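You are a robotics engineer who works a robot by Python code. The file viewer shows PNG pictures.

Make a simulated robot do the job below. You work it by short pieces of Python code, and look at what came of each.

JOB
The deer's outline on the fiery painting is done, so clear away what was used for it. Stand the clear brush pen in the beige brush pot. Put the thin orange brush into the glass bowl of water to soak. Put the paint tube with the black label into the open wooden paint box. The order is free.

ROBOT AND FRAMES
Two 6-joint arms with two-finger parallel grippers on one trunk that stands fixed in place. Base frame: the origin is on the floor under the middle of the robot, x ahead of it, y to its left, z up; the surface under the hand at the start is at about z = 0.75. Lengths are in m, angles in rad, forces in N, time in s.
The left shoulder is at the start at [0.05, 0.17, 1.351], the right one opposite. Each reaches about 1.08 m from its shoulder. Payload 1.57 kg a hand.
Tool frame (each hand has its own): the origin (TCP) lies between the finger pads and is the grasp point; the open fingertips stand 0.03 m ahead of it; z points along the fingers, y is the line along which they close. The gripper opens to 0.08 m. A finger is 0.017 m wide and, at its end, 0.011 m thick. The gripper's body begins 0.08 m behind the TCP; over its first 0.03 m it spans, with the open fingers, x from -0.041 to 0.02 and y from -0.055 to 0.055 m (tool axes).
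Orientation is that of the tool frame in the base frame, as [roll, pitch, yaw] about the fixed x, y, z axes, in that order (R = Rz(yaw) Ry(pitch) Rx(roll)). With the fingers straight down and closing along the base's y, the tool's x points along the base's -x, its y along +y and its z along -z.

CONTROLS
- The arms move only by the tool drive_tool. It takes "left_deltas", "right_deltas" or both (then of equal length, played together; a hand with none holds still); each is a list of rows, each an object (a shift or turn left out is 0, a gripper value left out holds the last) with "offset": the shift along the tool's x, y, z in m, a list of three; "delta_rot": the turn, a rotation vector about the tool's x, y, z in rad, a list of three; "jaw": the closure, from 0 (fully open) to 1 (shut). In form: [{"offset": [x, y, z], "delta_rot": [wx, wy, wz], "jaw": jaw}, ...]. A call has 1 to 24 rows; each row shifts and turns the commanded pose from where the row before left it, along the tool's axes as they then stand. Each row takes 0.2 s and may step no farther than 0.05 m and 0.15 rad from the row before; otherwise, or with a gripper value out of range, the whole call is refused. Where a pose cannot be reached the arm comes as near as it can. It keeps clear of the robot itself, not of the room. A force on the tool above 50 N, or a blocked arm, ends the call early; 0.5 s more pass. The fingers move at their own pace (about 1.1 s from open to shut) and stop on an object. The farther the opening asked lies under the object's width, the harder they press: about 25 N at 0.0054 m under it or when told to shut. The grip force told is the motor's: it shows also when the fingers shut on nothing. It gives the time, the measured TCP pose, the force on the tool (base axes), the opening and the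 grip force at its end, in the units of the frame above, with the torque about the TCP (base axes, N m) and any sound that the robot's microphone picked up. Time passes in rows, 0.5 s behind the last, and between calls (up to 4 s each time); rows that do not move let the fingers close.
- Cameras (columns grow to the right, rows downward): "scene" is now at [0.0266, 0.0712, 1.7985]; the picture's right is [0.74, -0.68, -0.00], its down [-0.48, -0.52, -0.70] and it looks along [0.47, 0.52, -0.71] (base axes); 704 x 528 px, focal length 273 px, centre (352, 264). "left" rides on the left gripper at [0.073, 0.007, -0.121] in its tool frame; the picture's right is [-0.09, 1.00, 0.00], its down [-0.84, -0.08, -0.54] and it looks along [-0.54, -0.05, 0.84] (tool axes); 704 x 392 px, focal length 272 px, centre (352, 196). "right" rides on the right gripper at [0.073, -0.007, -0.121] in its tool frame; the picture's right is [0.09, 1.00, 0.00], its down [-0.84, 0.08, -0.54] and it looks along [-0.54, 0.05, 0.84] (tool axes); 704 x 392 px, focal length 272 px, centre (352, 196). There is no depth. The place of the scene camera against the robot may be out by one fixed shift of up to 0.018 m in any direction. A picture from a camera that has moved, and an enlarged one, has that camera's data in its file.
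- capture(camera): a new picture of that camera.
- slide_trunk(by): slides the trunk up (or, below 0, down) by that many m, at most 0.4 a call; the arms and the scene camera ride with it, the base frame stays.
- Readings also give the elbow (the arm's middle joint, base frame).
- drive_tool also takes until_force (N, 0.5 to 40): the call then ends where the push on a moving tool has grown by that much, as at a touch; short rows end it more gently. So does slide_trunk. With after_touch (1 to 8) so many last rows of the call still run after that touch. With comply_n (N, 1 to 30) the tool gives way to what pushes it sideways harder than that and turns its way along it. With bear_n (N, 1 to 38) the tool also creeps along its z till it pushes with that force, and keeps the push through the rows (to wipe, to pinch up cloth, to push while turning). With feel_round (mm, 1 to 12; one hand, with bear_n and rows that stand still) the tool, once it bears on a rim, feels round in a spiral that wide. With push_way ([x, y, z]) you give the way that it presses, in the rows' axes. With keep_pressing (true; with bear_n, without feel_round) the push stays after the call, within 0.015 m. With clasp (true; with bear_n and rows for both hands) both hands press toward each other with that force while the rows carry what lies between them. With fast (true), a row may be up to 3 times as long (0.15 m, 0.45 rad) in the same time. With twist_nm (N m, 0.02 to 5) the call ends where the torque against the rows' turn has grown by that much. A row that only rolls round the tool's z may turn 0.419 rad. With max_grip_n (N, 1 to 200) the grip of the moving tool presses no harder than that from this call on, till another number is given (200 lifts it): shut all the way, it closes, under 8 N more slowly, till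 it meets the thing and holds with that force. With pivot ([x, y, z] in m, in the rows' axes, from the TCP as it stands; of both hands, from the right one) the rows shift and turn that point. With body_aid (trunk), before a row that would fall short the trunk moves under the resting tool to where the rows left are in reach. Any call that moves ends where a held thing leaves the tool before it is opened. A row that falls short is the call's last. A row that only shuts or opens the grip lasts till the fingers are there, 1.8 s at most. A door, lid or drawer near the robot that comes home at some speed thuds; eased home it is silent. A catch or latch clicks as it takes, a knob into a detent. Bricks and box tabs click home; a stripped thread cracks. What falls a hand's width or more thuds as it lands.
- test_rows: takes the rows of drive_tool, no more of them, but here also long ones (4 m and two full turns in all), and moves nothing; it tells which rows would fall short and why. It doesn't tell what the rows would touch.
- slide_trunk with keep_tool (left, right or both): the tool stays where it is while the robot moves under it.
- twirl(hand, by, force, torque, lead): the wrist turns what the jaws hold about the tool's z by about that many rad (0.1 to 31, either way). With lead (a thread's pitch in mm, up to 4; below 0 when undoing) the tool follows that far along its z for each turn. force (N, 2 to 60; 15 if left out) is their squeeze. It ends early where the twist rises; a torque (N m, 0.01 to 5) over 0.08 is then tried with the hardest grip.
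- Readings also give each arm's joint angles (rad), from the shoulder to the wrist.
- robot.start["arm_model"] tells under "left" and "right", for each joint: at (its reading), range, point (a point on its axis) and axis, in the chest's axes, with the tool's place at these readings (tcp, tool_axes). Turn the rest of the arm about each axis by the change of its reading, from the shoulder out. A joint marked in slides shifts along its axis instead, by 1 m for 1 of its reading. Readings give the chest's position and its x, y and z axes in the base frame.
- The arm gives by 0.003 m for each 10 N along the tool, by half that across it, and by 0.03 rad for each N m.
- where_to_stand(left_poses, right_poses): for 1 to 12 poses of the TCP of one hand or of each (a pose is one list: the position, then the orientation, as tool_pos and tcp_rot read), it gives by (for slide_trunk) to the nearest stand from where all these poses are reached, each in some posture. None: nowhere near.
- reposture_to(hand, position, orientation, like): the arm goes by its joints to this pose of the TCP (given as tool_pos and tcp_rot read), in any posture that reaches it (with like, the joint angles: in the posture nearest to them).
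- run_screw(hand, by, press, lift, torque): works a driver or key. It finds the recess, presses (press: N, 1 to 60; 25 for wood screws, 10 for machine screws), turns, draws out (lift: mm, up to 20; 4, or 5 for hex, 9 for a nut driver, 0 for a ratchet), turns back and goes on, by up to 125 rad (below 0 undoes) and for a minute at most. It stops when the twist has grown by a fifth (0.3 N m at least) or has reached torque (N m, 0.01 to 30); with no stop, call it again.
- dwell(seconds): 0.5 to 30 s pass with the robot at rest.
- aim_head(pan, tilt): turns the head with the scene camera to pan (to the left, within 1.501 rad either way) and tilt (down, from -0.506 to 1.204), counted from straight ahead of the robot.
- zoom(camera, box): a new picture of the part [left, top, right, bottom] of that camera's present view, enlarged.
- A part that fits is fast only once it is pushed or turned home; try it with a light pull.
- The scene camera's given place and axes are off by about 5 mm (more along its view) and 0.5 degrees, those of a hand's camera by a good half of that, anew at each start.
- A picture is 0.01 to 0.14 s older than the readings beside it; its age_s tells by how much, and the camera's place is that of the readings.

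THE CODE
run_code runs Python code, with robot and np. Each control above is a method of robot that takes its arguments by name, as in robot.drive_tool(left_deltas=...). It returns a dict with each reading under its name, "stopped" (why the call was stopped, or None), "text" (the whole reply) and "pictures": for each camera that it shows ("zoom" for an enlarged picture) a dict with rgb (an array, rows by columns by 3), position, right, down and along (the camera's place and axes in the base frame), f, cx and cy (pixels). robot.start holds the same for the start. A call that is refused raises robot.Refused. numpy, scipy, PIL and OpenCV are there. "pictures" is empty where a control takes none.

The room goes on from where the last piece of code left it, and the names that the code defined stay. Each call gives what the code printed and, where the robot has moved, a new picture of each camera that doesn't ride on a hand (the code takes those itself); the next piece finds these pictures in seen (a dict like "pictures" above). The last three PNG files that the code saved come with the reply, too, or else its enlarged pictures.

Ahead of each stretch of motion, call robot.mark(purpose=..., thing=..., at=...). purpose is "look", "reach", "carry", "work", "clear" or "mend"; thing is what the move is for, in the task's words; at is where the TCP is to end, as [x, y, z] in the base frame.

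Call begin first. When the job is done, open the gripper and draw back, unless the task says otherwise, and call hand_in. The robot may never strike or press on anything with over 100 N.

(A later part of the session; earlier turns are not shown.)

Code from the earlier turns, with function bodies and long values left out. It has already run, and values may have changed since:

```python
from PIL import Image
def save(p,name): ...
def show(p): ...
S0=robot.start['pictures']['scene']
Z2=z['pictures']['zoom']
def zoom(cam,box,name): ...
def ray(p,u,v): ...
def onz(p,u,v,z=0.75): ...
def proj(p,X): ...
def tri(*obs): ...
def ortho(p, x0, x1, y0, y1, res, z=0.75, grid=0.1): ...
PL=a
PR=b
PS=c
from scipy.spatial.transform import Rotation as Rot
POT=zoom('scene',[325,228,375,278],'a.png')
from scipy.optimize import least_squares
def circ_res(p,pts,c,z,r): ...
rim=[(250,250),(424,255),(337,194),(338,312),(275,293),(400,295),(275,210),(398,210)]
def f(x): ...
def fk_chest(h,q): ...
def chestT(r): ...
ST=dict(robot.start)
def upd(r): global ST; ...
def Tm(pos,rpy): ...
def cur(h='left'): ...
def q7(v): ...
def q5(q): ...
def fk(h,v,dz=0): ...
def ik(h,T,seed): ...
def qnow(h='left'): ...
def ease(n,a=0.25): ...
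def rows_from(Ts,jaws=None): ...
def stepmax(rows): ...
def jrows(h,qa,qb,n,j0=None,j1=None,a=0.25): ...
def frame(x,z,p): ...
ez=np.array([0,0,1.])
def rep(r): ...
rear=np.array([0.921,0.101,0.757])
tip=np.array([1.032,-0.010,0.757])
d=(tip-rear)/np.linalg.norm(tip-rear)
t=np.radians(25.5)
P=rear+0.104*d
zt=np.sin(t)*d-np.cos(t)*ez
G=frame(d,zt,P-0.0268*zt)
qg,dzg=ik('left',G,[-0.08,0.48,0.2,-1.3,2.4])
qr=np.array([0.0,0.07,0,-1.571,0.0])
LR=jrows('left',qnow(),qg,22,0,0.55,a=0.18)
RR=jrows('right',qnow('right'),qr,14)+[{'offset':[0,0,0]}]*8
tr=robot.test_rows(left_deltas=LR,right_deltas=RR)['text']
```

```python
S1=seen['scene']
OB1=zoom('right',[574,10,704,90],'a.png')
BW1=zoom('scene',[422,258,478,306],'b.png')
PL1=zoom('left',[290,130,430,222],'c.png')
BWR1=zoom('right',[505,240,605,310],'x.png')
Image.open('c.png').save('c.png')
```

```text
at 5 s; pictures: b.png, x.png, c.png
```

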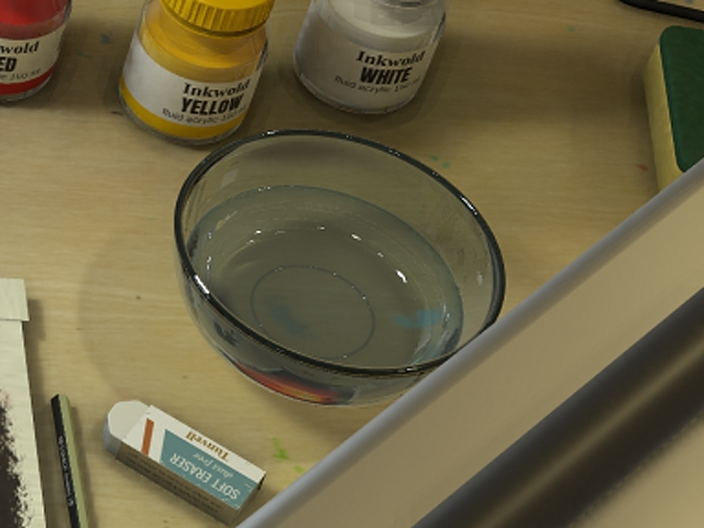

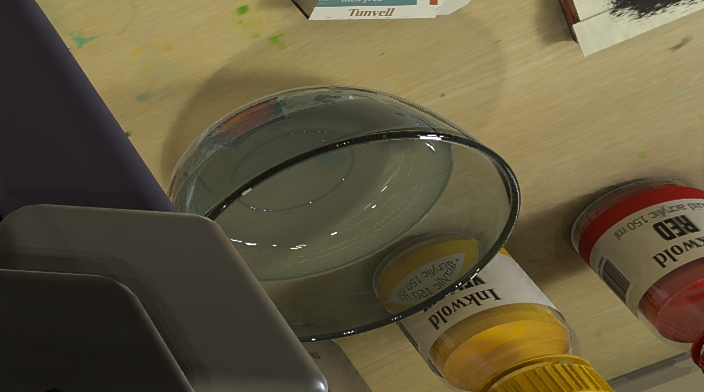

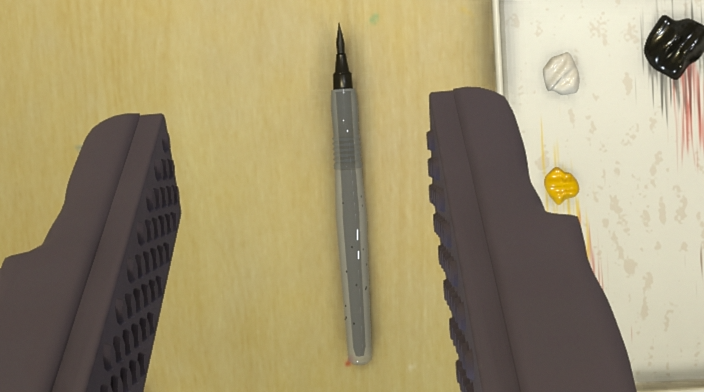

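```python
save(OB1,'a.png')
print('speck',tri((PL,454,80),(PR,542,84),(PL1,348,363)))
for nm,o in dict(tip=((PL,197,366),(PL1,339,22)),rear=((PL,438,75),(PL1,360,362)),front=((PL,235,321),(PL1,343,89))).items():
    print(nm,tri(*o),[np.round(onz(p,u,v,0.757),4) for p,u,v in o])
robot.mark(purpose='reach',thing='clear brush pen',at=G[:3,3].tolist())
r=rep(robot.slide_trunk(by=-0.31))
L2=robot.capture(camera='left')['pictures']['left']; save(L2,'b.png')
R2=robot.capture(camera='right')['pictures']['right']; save(R2,'c.png')
```

```text
speck (array([0.92518701, 0.10504382, 0.74747674]), [0.0028, 0.0045, 0.0036])
tip (array([ 1.03098795, -0.00903389,  0.76082719]), [0.0003, 0.0003]) [array([ 1.0333, -0.0107,  0.757 ]), array([ 1.0314, -0.009 ,  0.757 ])]
rear (array([0.92179535, 0.10198616, 0.75865826]), [0.001, 0.001]) [array([0.9219, 0.1008, 0.757 ]), array([0.9221, 0.1031, 0.757 ])]
front (array([1.0098784 , 0.01197039, 0.76508479]), [0.0007, 0.0007]) [array([1.0143, 0.0086, 0.757 ]), array([1.0105, 0.0125, 0.757 ])]
stopped None t 9.4 L [0.9875, 0.0362, 0.8415] [3.14, -0.448, -0.779] F [0.3, 0.0, -0.2] gap 0.0359 grip 0.1 q [-0.077, 0.0, 0.236, 0.236, 0.302, -1.236, 2.386] R [0.5205, -0.1702, 0.8203] chest [0.0012, 0.0003, 1.0413]
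at 9 s; pictures: scene, a.png, b.png, c.png
```

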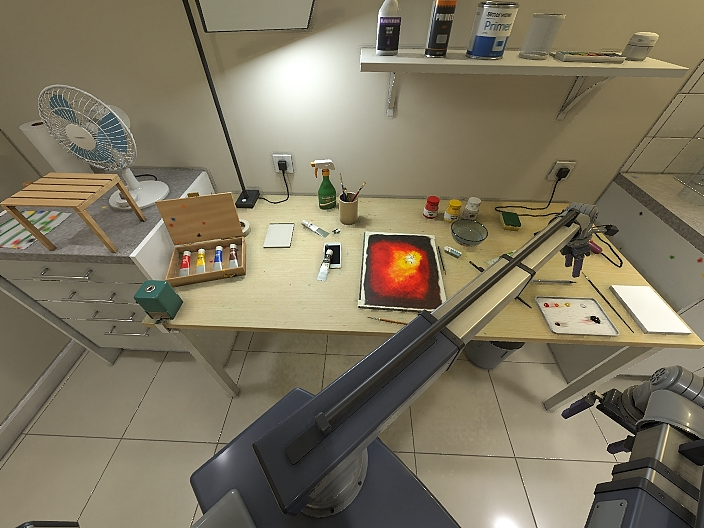

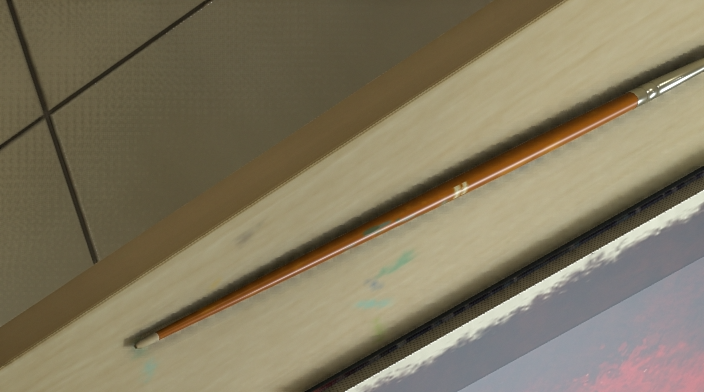

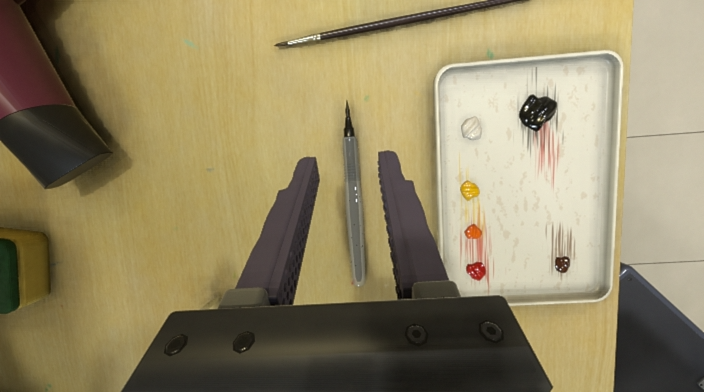

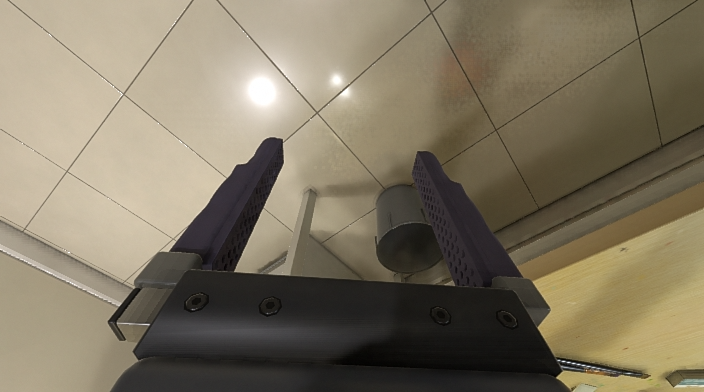

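```python
S2=seen['scene']
OBS2=zoom('scene',[358,295,422,343],'a.png')
POT2=zoom('scene',[312,168,392,228],'b.png')
PL2=zoom('left',[180,95,540,295],'c.png')
```

```text
at 9 s; pictures: a.png, b.png, c.png
```

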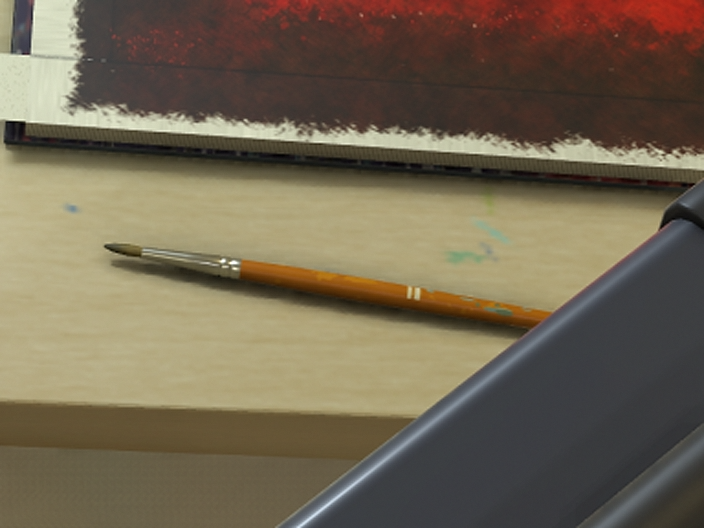

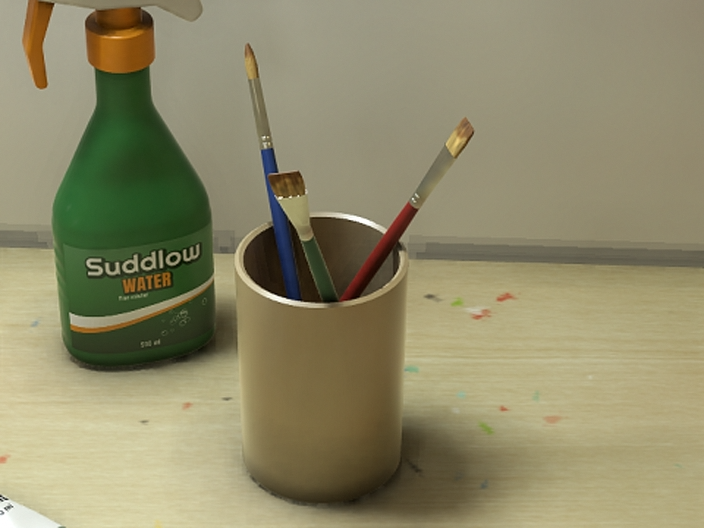

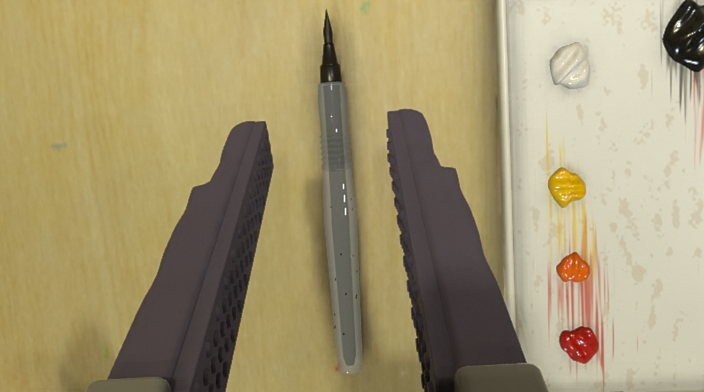

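```python
print('speck',tri((PL1,348,363),(PL2,338,368)),tri((PL1,375,19),(PL2,365,7)))
Tc=cur()
def tool(X,T=None):
    T=cur() if T is None else T
    return (np.asarray(X)-T[:3,3])@T[:3,:3]
pts={}
for nm,o in dict(tip=((PL1,339,22),(PL2,327,8)),rear=((PL1,360,362),(PL2,349,372)),front=((PL1,343,89),(PL2,331,82))).items():
    X=onz(*o[1],0.757); pts[nm]=X
    print(nm,tri(*o),np.round(X,4),'tool',np.round(tool(X+0.06*ez),4))
# finger tips in tool frame (ray hits plane z_tool=0.03)
def ontool(p,u,v,ax,val,T=None):
    T=cur() if T is None else T
    o,dd=ray(p,u,v); o=tool(o,T); dd=dd@T[:3,:3]; return o+dd*(val-o[ax])/dd[ax]
for u,v in ((266,122),(273,163),(388,112)): print(np.round(ontool(PL2,u,v,2,0.03),4))
print('pot')
for nm,o in dict(bluetip=((POT,263,38),(POT2,249,43)),bluefer=((POT,282,138),(POT2,267,149)),redtip=((POT,481,127),(POT2,466,118)),redfer=((POT,427,202),(POT2,413,206)),gtipL=((POT,285,221),(POT2,269,175)),gtipR=((POT,318,220),(POT2,300,171)),gfer=((POT,323,262),(POT2,307,238)),speck=((POT,521,359),(POT2,504,408))).items():
    print(nm,tri(*o))
rim2=[(234,260),(408,262),(321,213),(321,308),(260,295),(385,294),(260,227),(385,226)]
bot2=[(322,505),(270,494),(375,492)]
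def f(x): return circ_res(POT,rim,x[:2],x[2],x[3])+circ_res(POT2,rim2,x[:2],x[2],x[3])
s=least_squares(f,[0.7,0.85,0.85,0.04]);print(s.x,np.round(s.fun,4))
```

```text
speck (array([0.9261539 , 0.1091447 , 0.74950662]), [0.0013, 0.0013]) (array([ 1.02125102, -0.02001819,  0.75222473]), [0.0014, 0.0014])
tip (array([ 1.03133368, -0.00774398,  0.76524402]), [0.001, 0.001]) [ 1.0334 -0.008   0.757 ] tool [ 0.0468 -0.0009  0.0497]
rear (array([0.92340454, 0.10396109, 0.75783566]), [0.0015, 0.0015]) [0.9244 0.1052 0.757 ] tool [-0.0948 -0.0047 -0.0184]
front (array([1.00963535, 0.01383655, 0.78913596]), [0.0009, 0.0009]) [1.0129 0.0136 0.757 ] tool [ 0.02   -0.0018  0.0368]
[ 0.0058 -0.0205  0.03  ]
[-0.0088 -0.0207  0.03  ]
[0.0056 0.0174 0.03  ]
pot
bluetip (array([0.70871353, 0.88693429, 0.94671465]), [0.0016, 0.0016])
bluefer (array([0.69968609, 0.86504274, 0.9041923 ]), [0.0013, 0.0013])
redtip (array([0.74706794, 0.77957963, 0.93716896]), [0.0014, 0.0014])
redfer (array([0.727614  , 0.79373122, 0.89353066]), [0.0017, 0.0017])
gtipL (array([0.62418697, 0.77541526, 0.95772341]), [0.0013, 0.0013])
gtipR (array([0.63171427, 0.76310945, 0.96188812]), [0.0008, 0.0008])
gfer (array([0.64842186, 0.77882198, 0.91569271]), [0.0012, 0.0012])
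speck (array([0.78758966, 0.78454   , 0.75533469]), [0.0019, 0.0019])
[0.69016876 0.81592428 0.87044034 0.04142567] [ 0.0011 -0.0018 -0.0008 -0.0004 -0.0001 -0.0005  0.0014 -0.0014 -0.001
  0.0008  0.0001  0.0002 -0.0004  0.0016 -0.0007  0.0019]
at 9 s; pictures: none, as the robot has not moved
```

```python
r=rep(robot.slide_trunk(by=-0.0605,until_force=3))
L3=robot.capture(camera='left')['pictures']['left']; save(L3,'a.png')
PL3=zoom('left',[222,40,482,240],'b.png')
```

```text
stopped None t 13.7 L [0.9869, 0.0346, 0.7808] [3.14, -0.448, -0.779] F [0.0, 0.3, 0.1] gap 0.0359 grip 0.1 q [-0.077, 0.0, 0.236, 0.236, 0.302, -1.234, 2.388] R [0.5206, -0.17, 0.7606] chest [0.001, -0.0002, 0.9793]
at 14 s; pictures: scene, a.png, b.png
```

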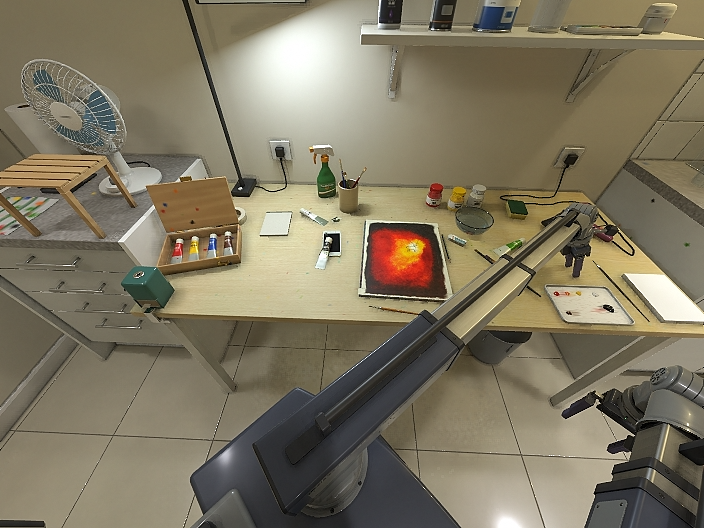

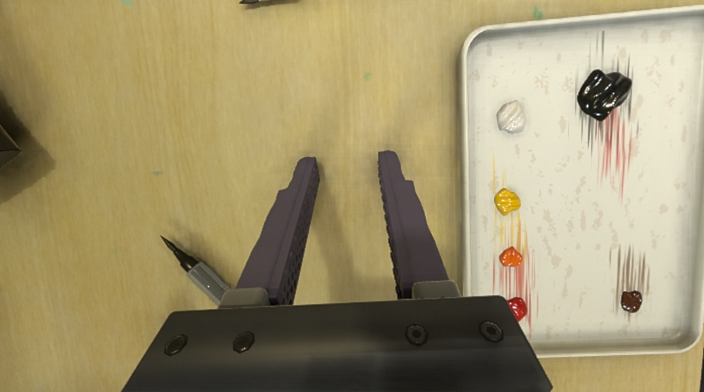

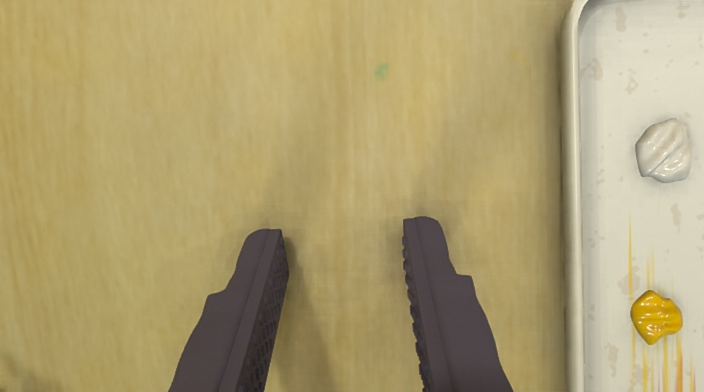

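```python
S3=seen['scene']
print(r['text'])
A=zoom('scene',[460,195,640,330],'a.png')
L3b=robot.capture(camera='left')['pictures']['left']
PL3=zoom('left',[120,200,340,392],'b.png')
save(L3b,'c.png')
print(onz(L3b,161,236,0.757),onz(L3b,196,269,0.757),onz(L3b,220,297,0.757))
```

```text
t: 13.7
left_tool_pos: [0.9869, 0.0346, 0.7808]
left_tcp_rot: [3.14, -0.448, -0.779]
left_wrist_force: [0.0, 0.3, 0.1]
left_wrist_torque: [-0.01, 0.0, 0.0]
left_finger_gap: 0.0359
left_gripper_force: 0.1
left_joint angles: [-0.077, 0.0, 0.236, 0.236, 0.302, -1.234, 2.388]
left_elbow: [0.8166, 0.1066, 0.9816]
right_tool_pos: [0.5206, -0.17, 0.7606]
right_tcp_rot: [3.141, -0.002, 3.141]
right_wrist_force: [0.7, -1.1, -0.3]
right_wrist_torque: [-0.02, 0.01, 0.0]
right_finger_gap: 0.0801
right_gripper_force: 0.0
right_joint angles: [0.0, 0.0, 0.019, 0.051, 0.0, -1.573, 0.0]
right_elbow: [0.423, -0.1703, 0.9783]
trunk travel left (down, up): [-0.486, 0.484]
chest position: [0.001, -0.0002, 0.9793]
chest axes: [[1.0, 0.0, -0.0008], [0.0, 1.0, 0.0001], [0.0008, -0.0001, 1.0]]
head pan, tilt: [0.827, 0.794]
[1.05805885 0.1418764  0.757     ] [1.02769448 0.14453727 0.757     ] [1.00424245 0.14937676 0.757     ]
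at 14 s; pictures: a.png, b.png, c.png
```

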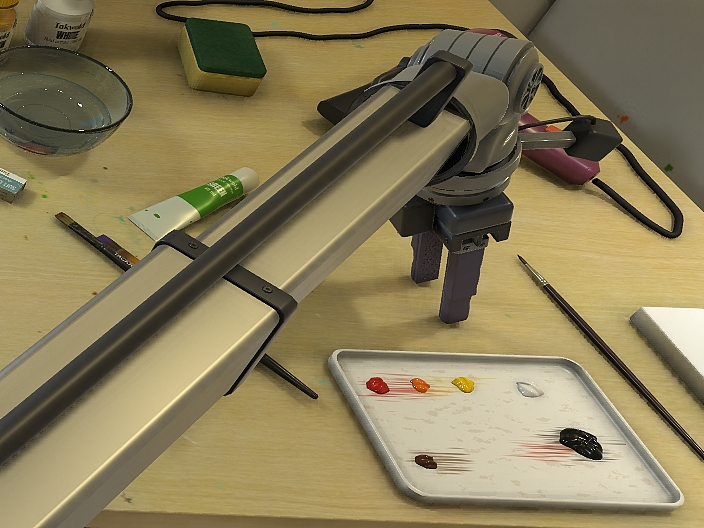

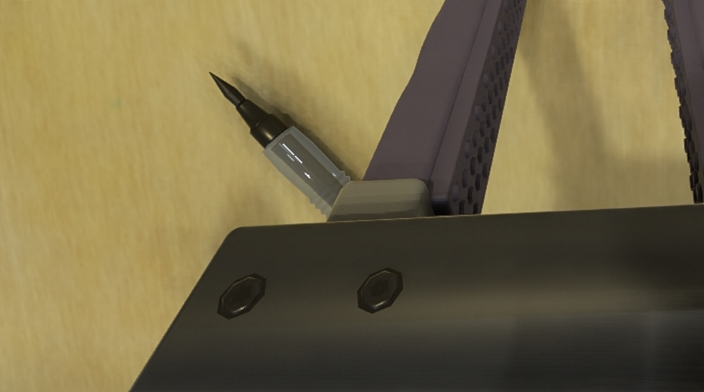

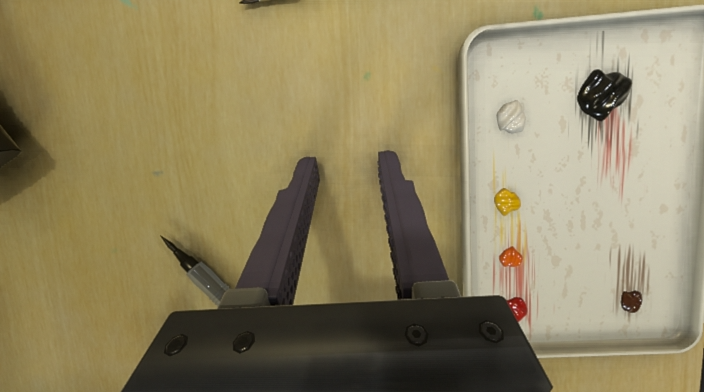

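```python
tip=onz(PL3,209,71,0.757); fr=onz(PL3,277,138,0.757); mid=onz(PL3,337,196,0.757); print(tip,fr,mid)
d=(tip-mid)/np.linalg.norm(tip-mid); rear=tip-0.157*d; print(d,rear)
t=np.radians(20.5); P=rear+0.104*d
zt=np.sin(t)*d-np.cos(t)*ez
G=frame(d,zt,P-0.0268*zt)
qg2,dzg=ik('left',G,qg); print(qg2,dzg,G[:3,3])
assert qg2[1]<0.476 and abs(qg2[4])<2.95
```

```text
[1.05903506 0.1416697  0.757     ] [1.02961532 0.14497128 0.757     ] [1.00333079 0.14764283 0.757     ]
[ 0.99430003 -0.10661827  0.        ] [0.90292995 0.15840876 0.757     ]
[-0.01469226  0.47063952  0.03478201 -1.2145867   3.0432773 ] 0.008053540788503802 [0.99700509 0.14832114 0.78210281]
Traceback (most recent call last):
  File "code19", line 8, in <module>
    assert qg2[1]<0.476 and abs(qg2[4])<2.95
           ^^^^^^^^^^^^^^^^^^^^^^^^^^^^^^^^^
AssertionError
at 14 s; pictures: none, as the robot has not moved
```

```python
def dirv(a): return np.array([np.cos(a),np.sin(a),0])
dd=dirv(np.arctan2(d[1],d[0])-0.105)
zt=np.sin(t)*dd-np.cos(t)*ez
G=frame(dd,zt,P-0.0268*zt)
qg2,dzg=ik('left',G,qg); print(qg2,dzg,G[:3,3])
LR=jrows('left',qg,qg2,8,a=0.3)
tr=robot.test_rows(left_deltas=LR)['text']; print(tr)
if 'every row' in tr:
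    robot.mark(purpose='mend',thing='clear brush pen',at=(G[:3,3]+0.04*ez).tolist())
    r=rep(robot.slide_trunk(by=0.048))
    r=rep(robot.drive_tool(left_deltas=LR))
    L4=robot.capture(camera='left')['pictures']['left']; save(L4,'a.png')
    PL4=zoom('left',[160,90,540,302],'b.png')
```

```text
[-0.0043967   0.47199906  0.07724346 -1.22100796  2.92059105] 0.008049347156328638 [0.99716137 0.14929369 0.78210281]
every row is in reach
stopped None t 14.9 L [0.9881, 0.0361, 0.828] [3.14, -0.448, -0.779] F [0.1, 1.0, -0.8] gap 0.0359 grip 0.0 q [-0.077, 0.0, 0.236, 0.236, 0.3, -1.236, 2.386] R [0.5205, -0.1699, 0.8075] chest [0.0008, 0.0006, 1.0292]
stopped None t 17.1 L [0.997, 0.1505, 0.8209] [3.139, -0.359, -0.208] F [-0.1, -0.3, -0.5] gap 0.0359 grip 0.0 q [-0.003, 0.0, 0.236, 0.236, 0.079, -1.218, 2.923] R [0.5205, -0.1699, 0.807] chest [0.0007, -0.0003, 1.0275]
   left joints allow a turn about the tool's z of: [5.934, 0.0]
at 17 s; pictures: scene, a.png, b.png
```

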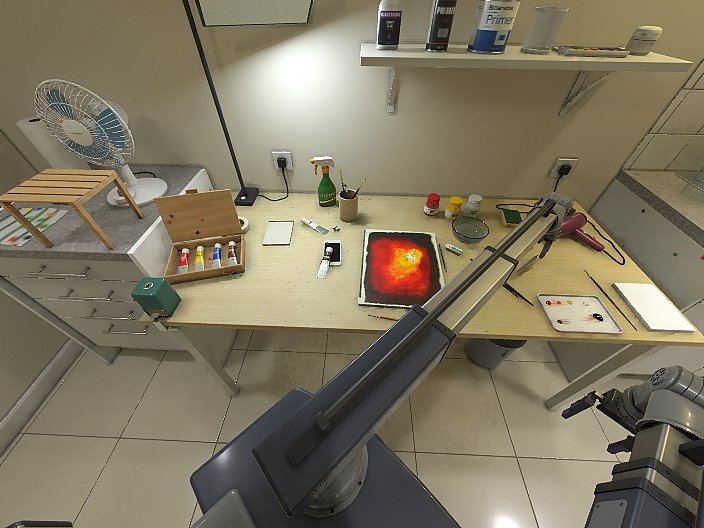

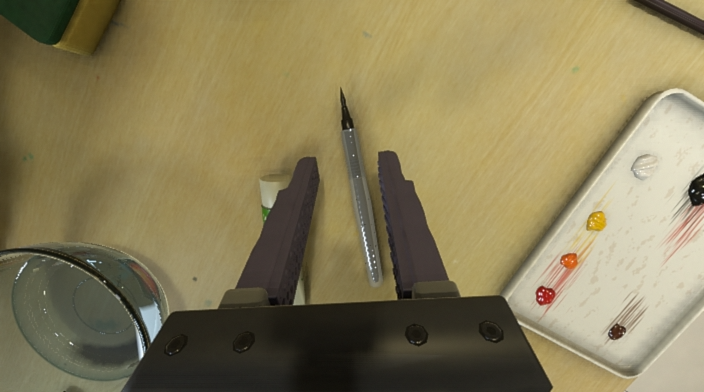

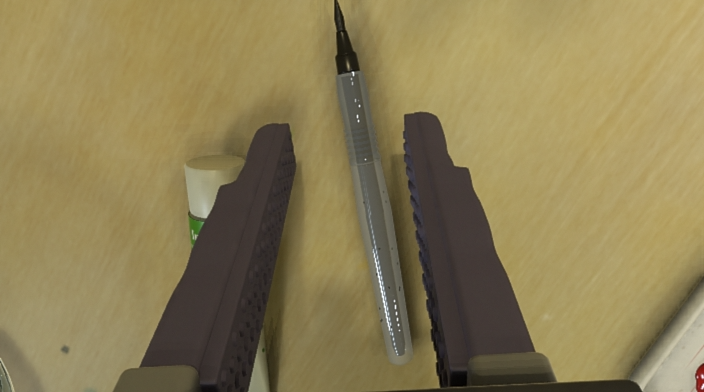

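```python
for nm,(p,u,v,z) in dict(tip=(L4,341,87,0.757),front=(PL4,348,71,0.757),mid=(PL4,362,160,0.757),rear=(PL4,400,362,0.757),capL=(PL4,185,167,0.763),capR=(PL4,250,165,0.763),crimp=(PL4,270,388,0.752)).items():
    X=onz(p,u,v,z); print(nm,np.round(X,4),'tool',np.round(tool(X+0.039*ez),4))
print(tri((PL3,277,138),(PL4,348,71)),tri((PL3,209,71),(L4,341,87)))
print('green speck',tri((L3b,367,76),(PL2,365,7),(L4,575,70)))
```

```text
tip [1.0571 0.1424 0.757 ] tool [ 0.0478 -0.0046  0.0445]
front [1.0285 0.1461 0.757 ] tool [ 0.021  -0.0023  0.0345]
mid [0.9931 0.1509 0.757 ] tool [-0.0124  0.0003  0.0219]
rear [0.9013 0.1607 0.757 ] tool [-0.0984  0.0098 -0.0103]
capL [1.0115 0.2195 0.763 ] tool [-0.0067 -0.0706  0.0175]
capR [1.0048 0.1941 0.763 ] tool [-0.008  -0.0443  0.0171]
crimp [0.902  0.2231 0.752 ] tool [-0.1116 -0.0513 -0.0101]
(array([1.02920387, 0.14592213, 0.75594783]), [0.0007, 0.0007]) (array([1.0581168 , 0.14207459, 0.75671287]), [0.001, 0.001])
green speck (array([ 1.02171389, -0.01861392,  0.75065966]), [0.0006, 0.0011, 0.0012])
at 17 s; pictures: none, as the robot has not moved
```

```python
robot.mark(purpose='reach',thing='clear brush pen',at=G[:3,3].tolist())
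r=rep(robot.slide_trunk(by=-0.039,until_force=3))
L5=robot.capture(camera='left')['pictures']['left']; save(L5,'a.png')
PL5=zoom('left',[200,70,500,237],'b.png')
```

```text
stopped None t 20.2 L [0.9963, 0.1503, 0.7822] [3.14, -0.359, -0.21] F [0.1, 1.1, -0.7] gap 0.0359 grip 0.0 q [-0.003, 0.0, 0.236, 0.236, 0.079, -1.22, 2.922] R [0.5203, -0.1697, 0.7678] chest [0.0011, 0.0007, 0.9889]
at 20 s; pictures: scene, a.png, b.png
```

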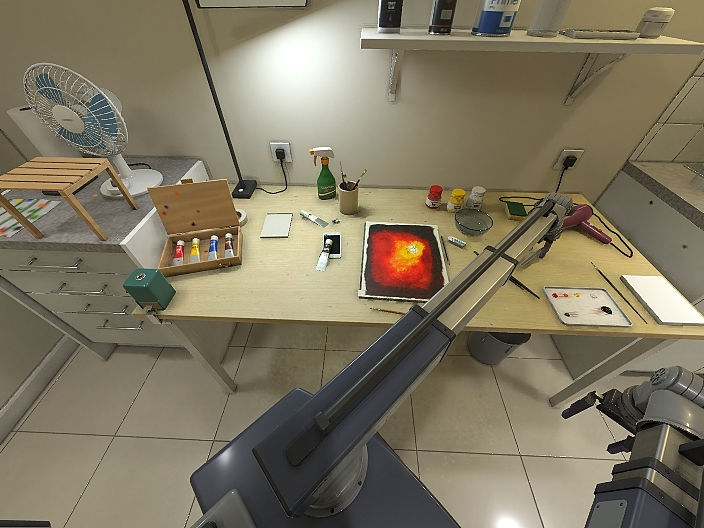

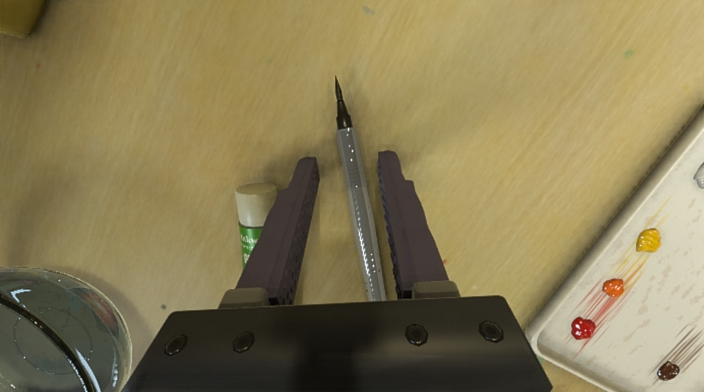

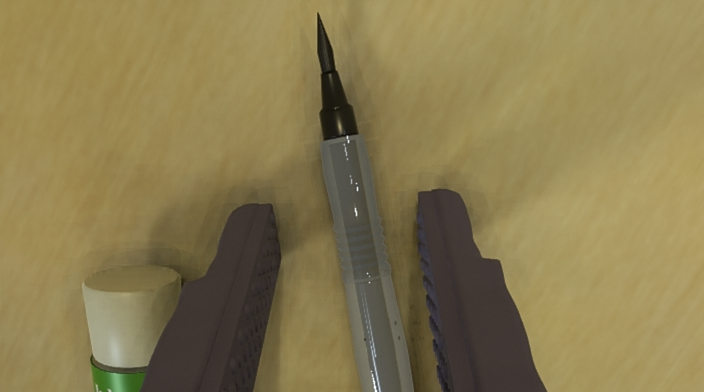

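```python
r=rep(robot.drive_tool(left_deltas=[{'jaw':1.0}],max_grip_n=12))
L6=robot.capture(camera='left')['pictures']['left']
PL6=zoom('left',[200,70,500,237],'b.png')
POT3=zoom('scene',[312,158,392,218],'a.png')
```

```text
stopped None t 22.4 L [0.9962, 0.1502, 0.7824] [3.136, -0.358, -0.209] F [-0.8, -0.1, -0.1] gap 0.0119 grip 9.5 q [-0.003, 0.0, 0.236, 0.236, 0.08, -1.22, 2.922] R [0.5203, -0.1697, 0.7679] chest [0.001, 0.0007, 0.989]
   left joints allow a turn about the tool's z of: [5.934, 0.0]
at 22 s; pictures: scene, b.png, a.png
```

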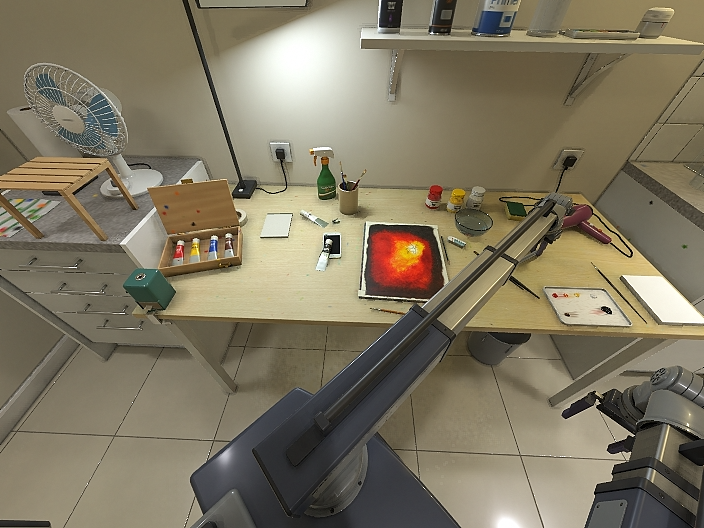

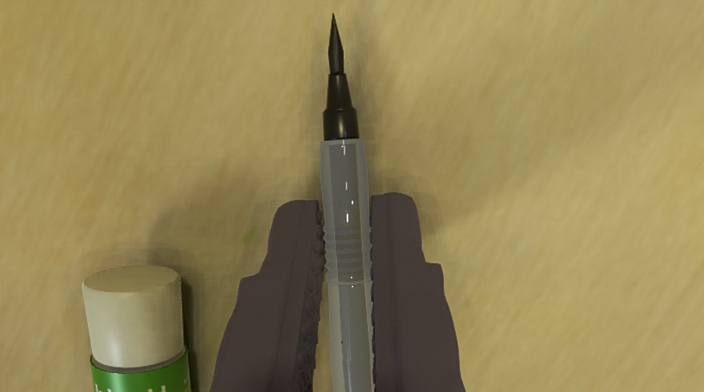

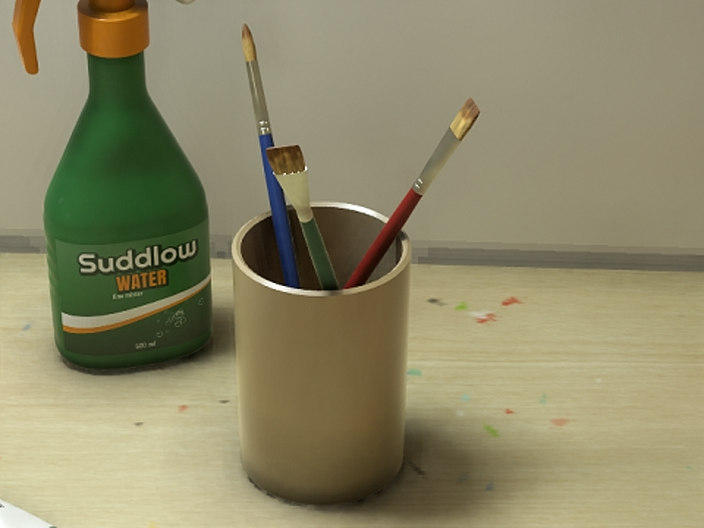

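```python
print('lamp',tri((S0,237,139),(S2,205,31)),tri((S0,316,130),(S2,308,28)))
print('shelf',tri((S0,358,171),(S2,360,69)),tri((S0,610,174),(S2,686,72)))
print('bracket',tri((S0,385,185),(S2,389,117)))
print('nozzle',tri((S0,317,223),(S2,311,163)),'bottle top',tri((S0,329,221),(S2,325,159)))
def ony(p,u,v,y):
    o,dd=ray(p,u,v); return o+dd*(y-o[1])/dd[1]
for w in (0.03,0.035,0.04,0.045):
    print(w,np.round(ony(Z2,105,270,0.17+w),3),np.round(ony(Z2,243,368,0.17-w),3),np.round(ony(Z2,190,455,0.17-w),3))
tp=np.radians(20.5); pen_dir=np.array([np.cos(tp),0,np.sin(tp)]); pen_g=np.array([0,0,0.0277])
potc=np.array([0.688,0.810])
def potpose(az,e,gp):
    z=np.cos(e)*dirv(az)+np.sin(e)*ez
    T=frame(ez,z,[0,0,0]); T[:3,3]=gp-T[:3,:3]@pen_g; return T
az=np.radians(-14); e=np.radians(7)
Gp=potpose(az,e,np.r_[potc,0.895]+0.002*dirv(az))
qp,dzp=ik('left',Gp,[1.0,0.42,1.5,-1.3,1.57]); print(qp,dzp,Gp[:3,3])
for k in np.linspace(0,1,11):
    T=fk('left',qg2+(qp-qg2)*k,0.07); print(round(k,1),'TCP',np.round(T[:3,3],3),'rear',np.round(T[:3,3]+T[:3,:3]@(pen_g-0.105*pen_dir),3),'cam',np.round(T[:3,3]+T[:3,:3]@[0.073,0,-0.121],3))
```

```text
lamp (array([0.42084265, 1.1375987 , 1.39692859]), [0.0007, 0.0007]) (array([0.69833005, 1.01122289, 1.39572998]), [0.0018, 0.0018])
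shelf (array([0.68382923, 0.75248378, 1.32270612]), [0.0005, 0.0005]) (array([1.3478131 , 0.11730007, 1.31868305]), [0.0028, 0.0028])
bracket (array([0.97131769, 0.8649964 , 1.11005626]), [0.005, 0.005])
nozzle (array([0.64340801, 0.99707505, 0.97182842]), [0.0016, 0.0016]) bottle top (array([0.67713943, 0.94236841, 0.99687671]), [0.0012, 0.0012])
0.03 [0.28  0.2   1.433] [0.381 0.14  1.293] [0.36  0.14  1.199]
0.035 [0.29  0.205 1.419] [0.356 0.135 1.33 ] [0.335 0.135 1.242]
0.04 [0.3   0.21  1.404] [0.33  0.13  1.367] [0.311 0.13  1.286]
0.045 [0.31  0.215 1.39 ] [0.304 0.125 1.403] [0.287 0.125 1.33 ]
[ 1.04921715  0.40598306  1.69771649 -1.2955355   1.53655365] -0.12524518678100593 [0.66326374 0.81616744 0.89162422]
0.0 TCP [0.997 0.15  0.854] rear [0.904 0.17  0.828] cam [1.023 0.145 0.993]
0.1 TCP [0.989 0.216 0.859] rear [0.897 0.235 0.829] cam [1.012 0.226 0.998]
0.2 TCP [0.978 0.282 0.869] rear [0.888 0.299 0.832] cam [0.994 0.306 1.007]
0.3 TCP [0.962 0.347 0.884] rear [0.876 0.362 0.838] cam [0.968 0.385 1.02 ]
0.4 TCP [0.942 0.414 0.904] rear [0.862 0.425 0.848] cam [0.933 0.463 1.036]
0.5 TCP [0.917 0.482 0.928] rear [0.844 0.488 0.861] cam [0.889 0.54  1.054]
0.6 TCP [0.884 0.551 0.956] rear [0.822 0.552 0.878] cam [0.837 0.613 1.073]
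0.7 TCP [0.843 0.62  0.986] rear [0.795 0.617 0.9  ] cam [0.775 0.682 1.093]
0.8 TCP [0.793 0.688 1.019] rear [0.761 0.683 0.926] cam [0.704 0.745 1.112]
0.9 TCP [0.734 0.754 1.053] rear [0.719 0.75  0.955] cam [0.624 0.8   1.129]
1.0 TCP [0.663 0.816 1.087] rear [0.666 0.815 0.988] cam [0.538 0.847 1.145]
at 22 s; pictures: none, as the robot has not moved
```

```python
robot.mark(purpose='carry',thing='clear brush pen',at=Gp[:3,3].tolist())
r=rep(robot.slide_trunk(by=0.075))
L7=robot.capture(camera='left')['pictures']['left']; save(L7,'a.png')
LR=jrows('left',qg2,qp,24,a=0.3); print(stepmax(LR))
tr=robot.test_rows(left_deltas=LR)['text']; print(tr)
if 'every row' in tr and r['left_finger_gap']>0.009:
    r=rep(robot.drive_tool(left_deltas=LR))
    L8=robot.capture(camera='left')['pictures']['left']; save(L8,'b.png')
    POT4=zoom('scene',[280,100,440,230],'c.png')
```

```text
stopped None t 23.8 L [0.9967, 0.15, 0.8556] [3.141, -0.363, -0.209] F [-0.7, 0.1, 0.5] gap 0.0118 grip 12.4 q [-0.003, 0.0, 0.236, 0.236, 0.077, -1.215, 2.922] R [0.5194, -0.1697, 0.8429] chest [0.0008, 0.0003, 1.063]
(np.float64(0.04876698633219734), np.float64(0.10031707143095753))
every row is in reach
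stopped None t 29.7 L [0.6603, 0.815, 1.0905] [0.01, -1.444, 2.886] F [0.7, -0.4, -0.6] gap 0.0118 grip 12.4 q [1.051, 0.0, 0.202, 0.202, 1.7, -1.3, 1.536] R [0.5171, -0.169, 0.8444] chest [0.0015, 0.0014, 1.0642]
   left joints allow a turn about the tool's z of: [4.538, -1.396]
at 30 s; pictures: scene, a.png, b.png, c.png
```

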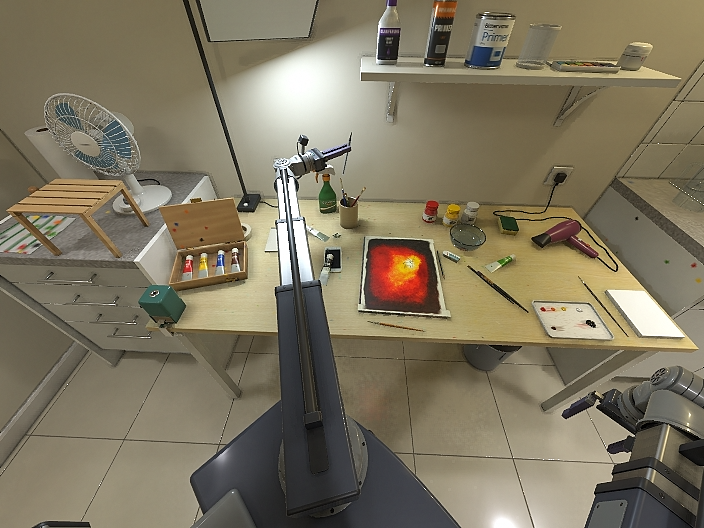

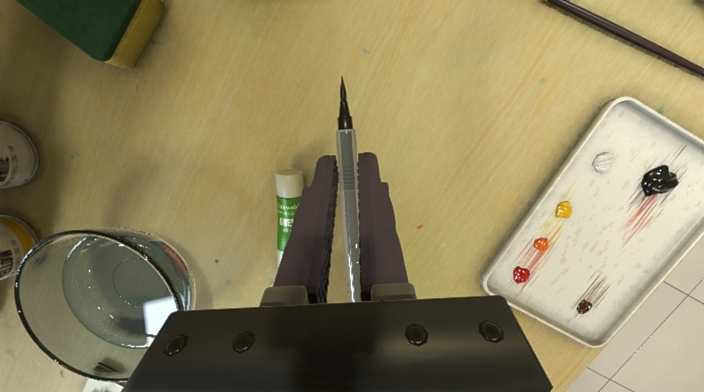

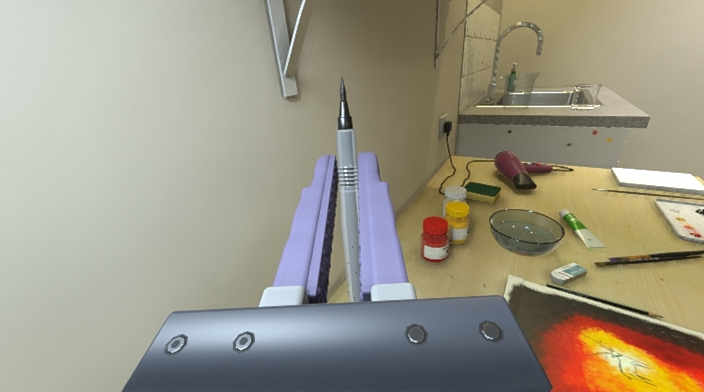

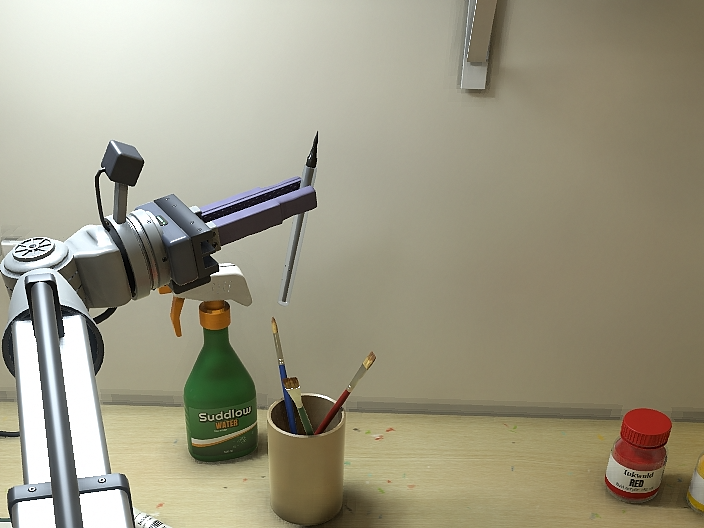

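```python
S4=seen['scene']
T=cur()
ptip=T[:3,3]+T[:3,:3]@(pen_g+0.052*pen_dir); prear=T[:3,3]+T[:3,:3]@(pen_g-0.105*pen_dir)
print(ptip,prear,proj(POT4,ptip),proj(POT4,prear))
for X,(u,v) in ((ptip,(318,131)),(prear,(284,305))):
    o,dd=ray(POT4,u,v); c=o+dd*((X-o)@dd); print('ray minus true',np.round(c-X,4))
# scene bias from desk marks seen by the left camera
print('green speck',onz(PS,545,298,0.7505),'hand: 1.0217,-0.0186;  red speck',onz(PS,126,234,0.7505),'hand .926,.109')
OBS4=zoom('scene',[358,300,434,350],'a.png')
BW4=zoom('scene',[436,212,498,258],'b.png')
BWL=zoom('left',[470,195,590,262],'c.png')
```

```text
[0.69851735 0.80548802 1.14462138] [0.66360396 0.81404289 0.99179184] [317.95151317 143.16631891] [284.96406554 316.51371519]
ray minus true [0.0022 0.0023 0.0089]
ray minus true [0.0026 0.0041 0.0092]
green speck [ 1.02451421 -0.01200993  0.7505    ] hand: 1.0217,-0.0186;  red speck [0.92898356 0.11576269 0.7505    ] hand .926,.109
at 30 s; pictures: a.png, b.png, c.png
```

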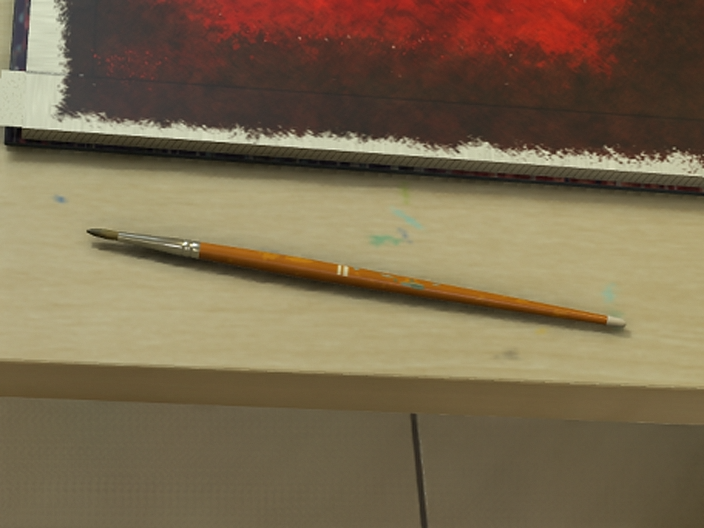

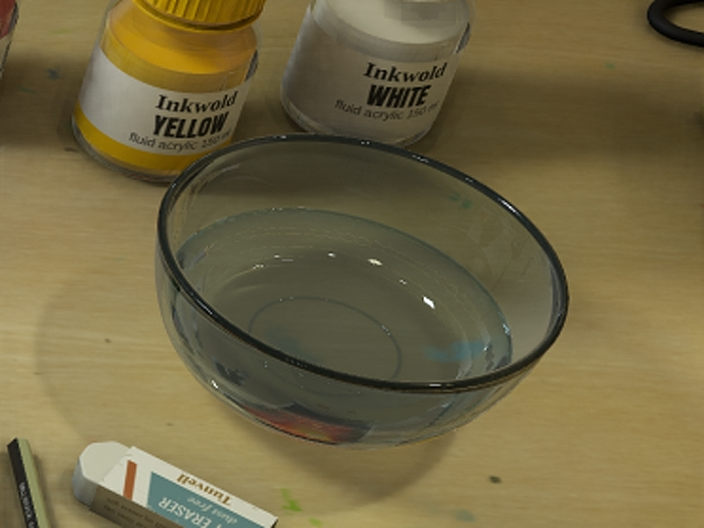

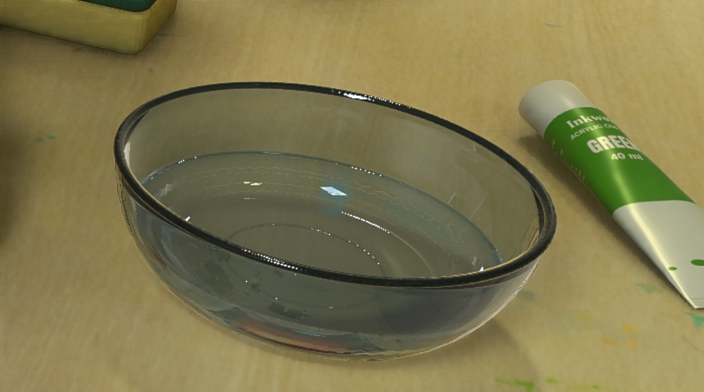

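```python
r=rep(robot.slide_trunk(by=-0.118))
L9=robot.capture(camera='left')['pictures']['left']; save(L9,'a.png')
PL9=zoom('left',[230,170,470,320],'b.png')
POT5=zoom('scene',[300,125,400,210],'c.png')
```

```text
stopped None t 31.5 L [0.6602, 0.8149, 0.9733] [0.008, -1.444, 2.888] F [0.3, 1.1, -0.5] gap 0.0118 grip 12.1 q [1.052, 0.0, 0.202, 0.202, 1.702, -1.3, 1.536] R [0.5188, -0.1692, 0.7256] chest [0.0007, 0.0015, 0.9448]
at 32 s; pictures: scene, a.png, b.png, c.png
```

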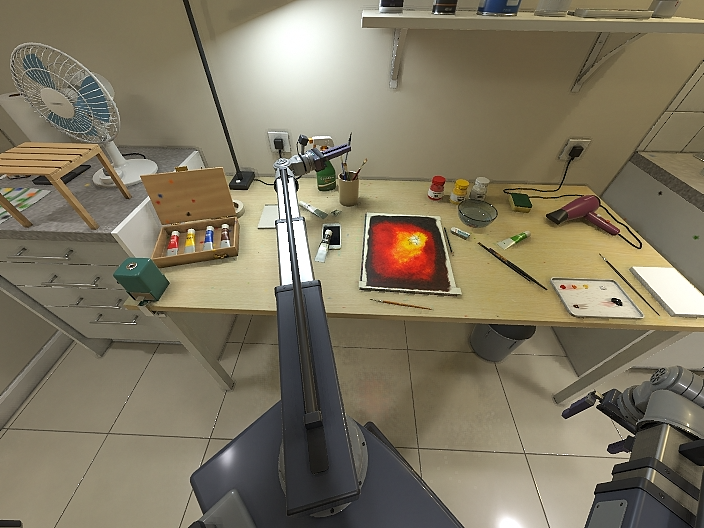

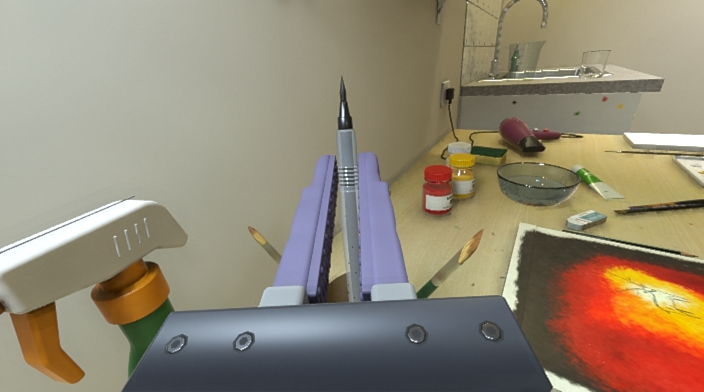

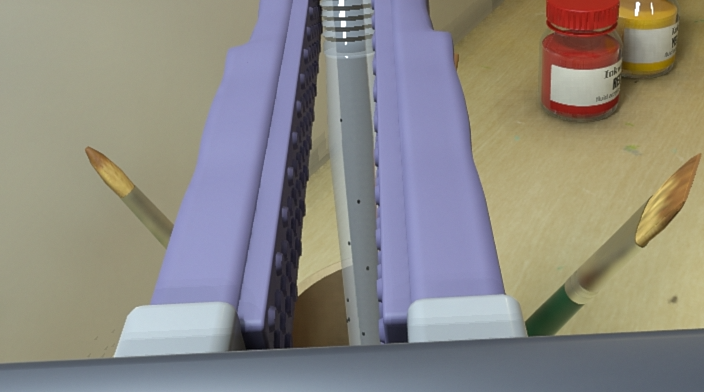

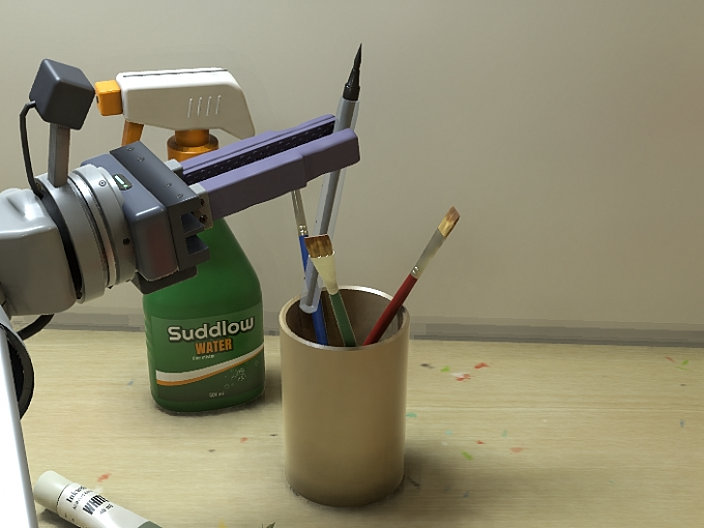

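```python
T=cur()
prear=T[:3,3]+T[:3,:3]@(pen_g-0.105*pen_dir); print('rear',prear)
o,dd=ray(POT5,308,311); c=o+dd*((prear-o)@dd); bias=c-prear; print('bias',bias)
def shifted(p,b):
    q=dict(p); q['position']=np.array(p['position'])-b; return q
B=np.array([0.003,0.004,0.008])
print('blue tip',tri((PL9,86,147),(shifted(POT3,B),246,24)),'green tip',tri((PL9,700,154),(shifted(POT5,B),316,237)),'green ferrule',tri((PL9,576,293),(shifted(POT5,B),333,292)))
rim5=[(279,318),(411,318),(345,286),(345,351)]
def f(x): return circ_res(shifted(POT5,B),rim5,x[:2],x[2],0.0412)+circ_res(PL9,[(300,288),(325,273),(345,267)],x[:2],x[2],0.0385)
s=least_squares(f,[0.685,0.81,0.865]);print(s.x,np.round(s.fun,4), 'rear rel',prear-s.x)
```

```text
rear [0.66351027 0.8139671  0.87459182]
bias [0.00142963 0.00466522 0.00861307]
blue tip (array([0.70593616, 0.88086719, 0.93859453]), [0.0008, 0.0008]) green tip (array([0.62494604, 0.76188567, 0.95436355]), [0.0015, 0.0015]) green ferrule (array([0.64584659, 0.77296528, 0.90863787]), [0.0002, 0.0002])
[0.68550673 0.80714768 0.86520822] [-0.0001  0.0007  0.001   0.0005  0.0009 -0.0001 -0.0016] rear rel [-0.02199646  0.00681942  0.00938359]
at 32 s; pictures: none, as the robot has not moved
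```

```python
r=rep(robot.slide_trunk(by=-0.087,until_force=3))
L10=robot.capture(camera='left')['pictures']['left']; save(L10,'a.png')
POT6=zoom('scene',[300,115,400,200],'c.png')
```

```text
stopped None t 37.7 L [0.6615, 0.8167, 0.8864] [0.009, -1.448, 2.883] F [1.1, 0.0, 0.2] gap 0.0118 grip 11.9 q [1.052, 0.0, 0.202, 0.202, 1.698, -1.3, 1.538] R [0.5203, -0.1703, 0.6382] chest [-0.0004, 0.0019, 0.8595]
at 38 s; pictures: scene, a.png, c.png
```

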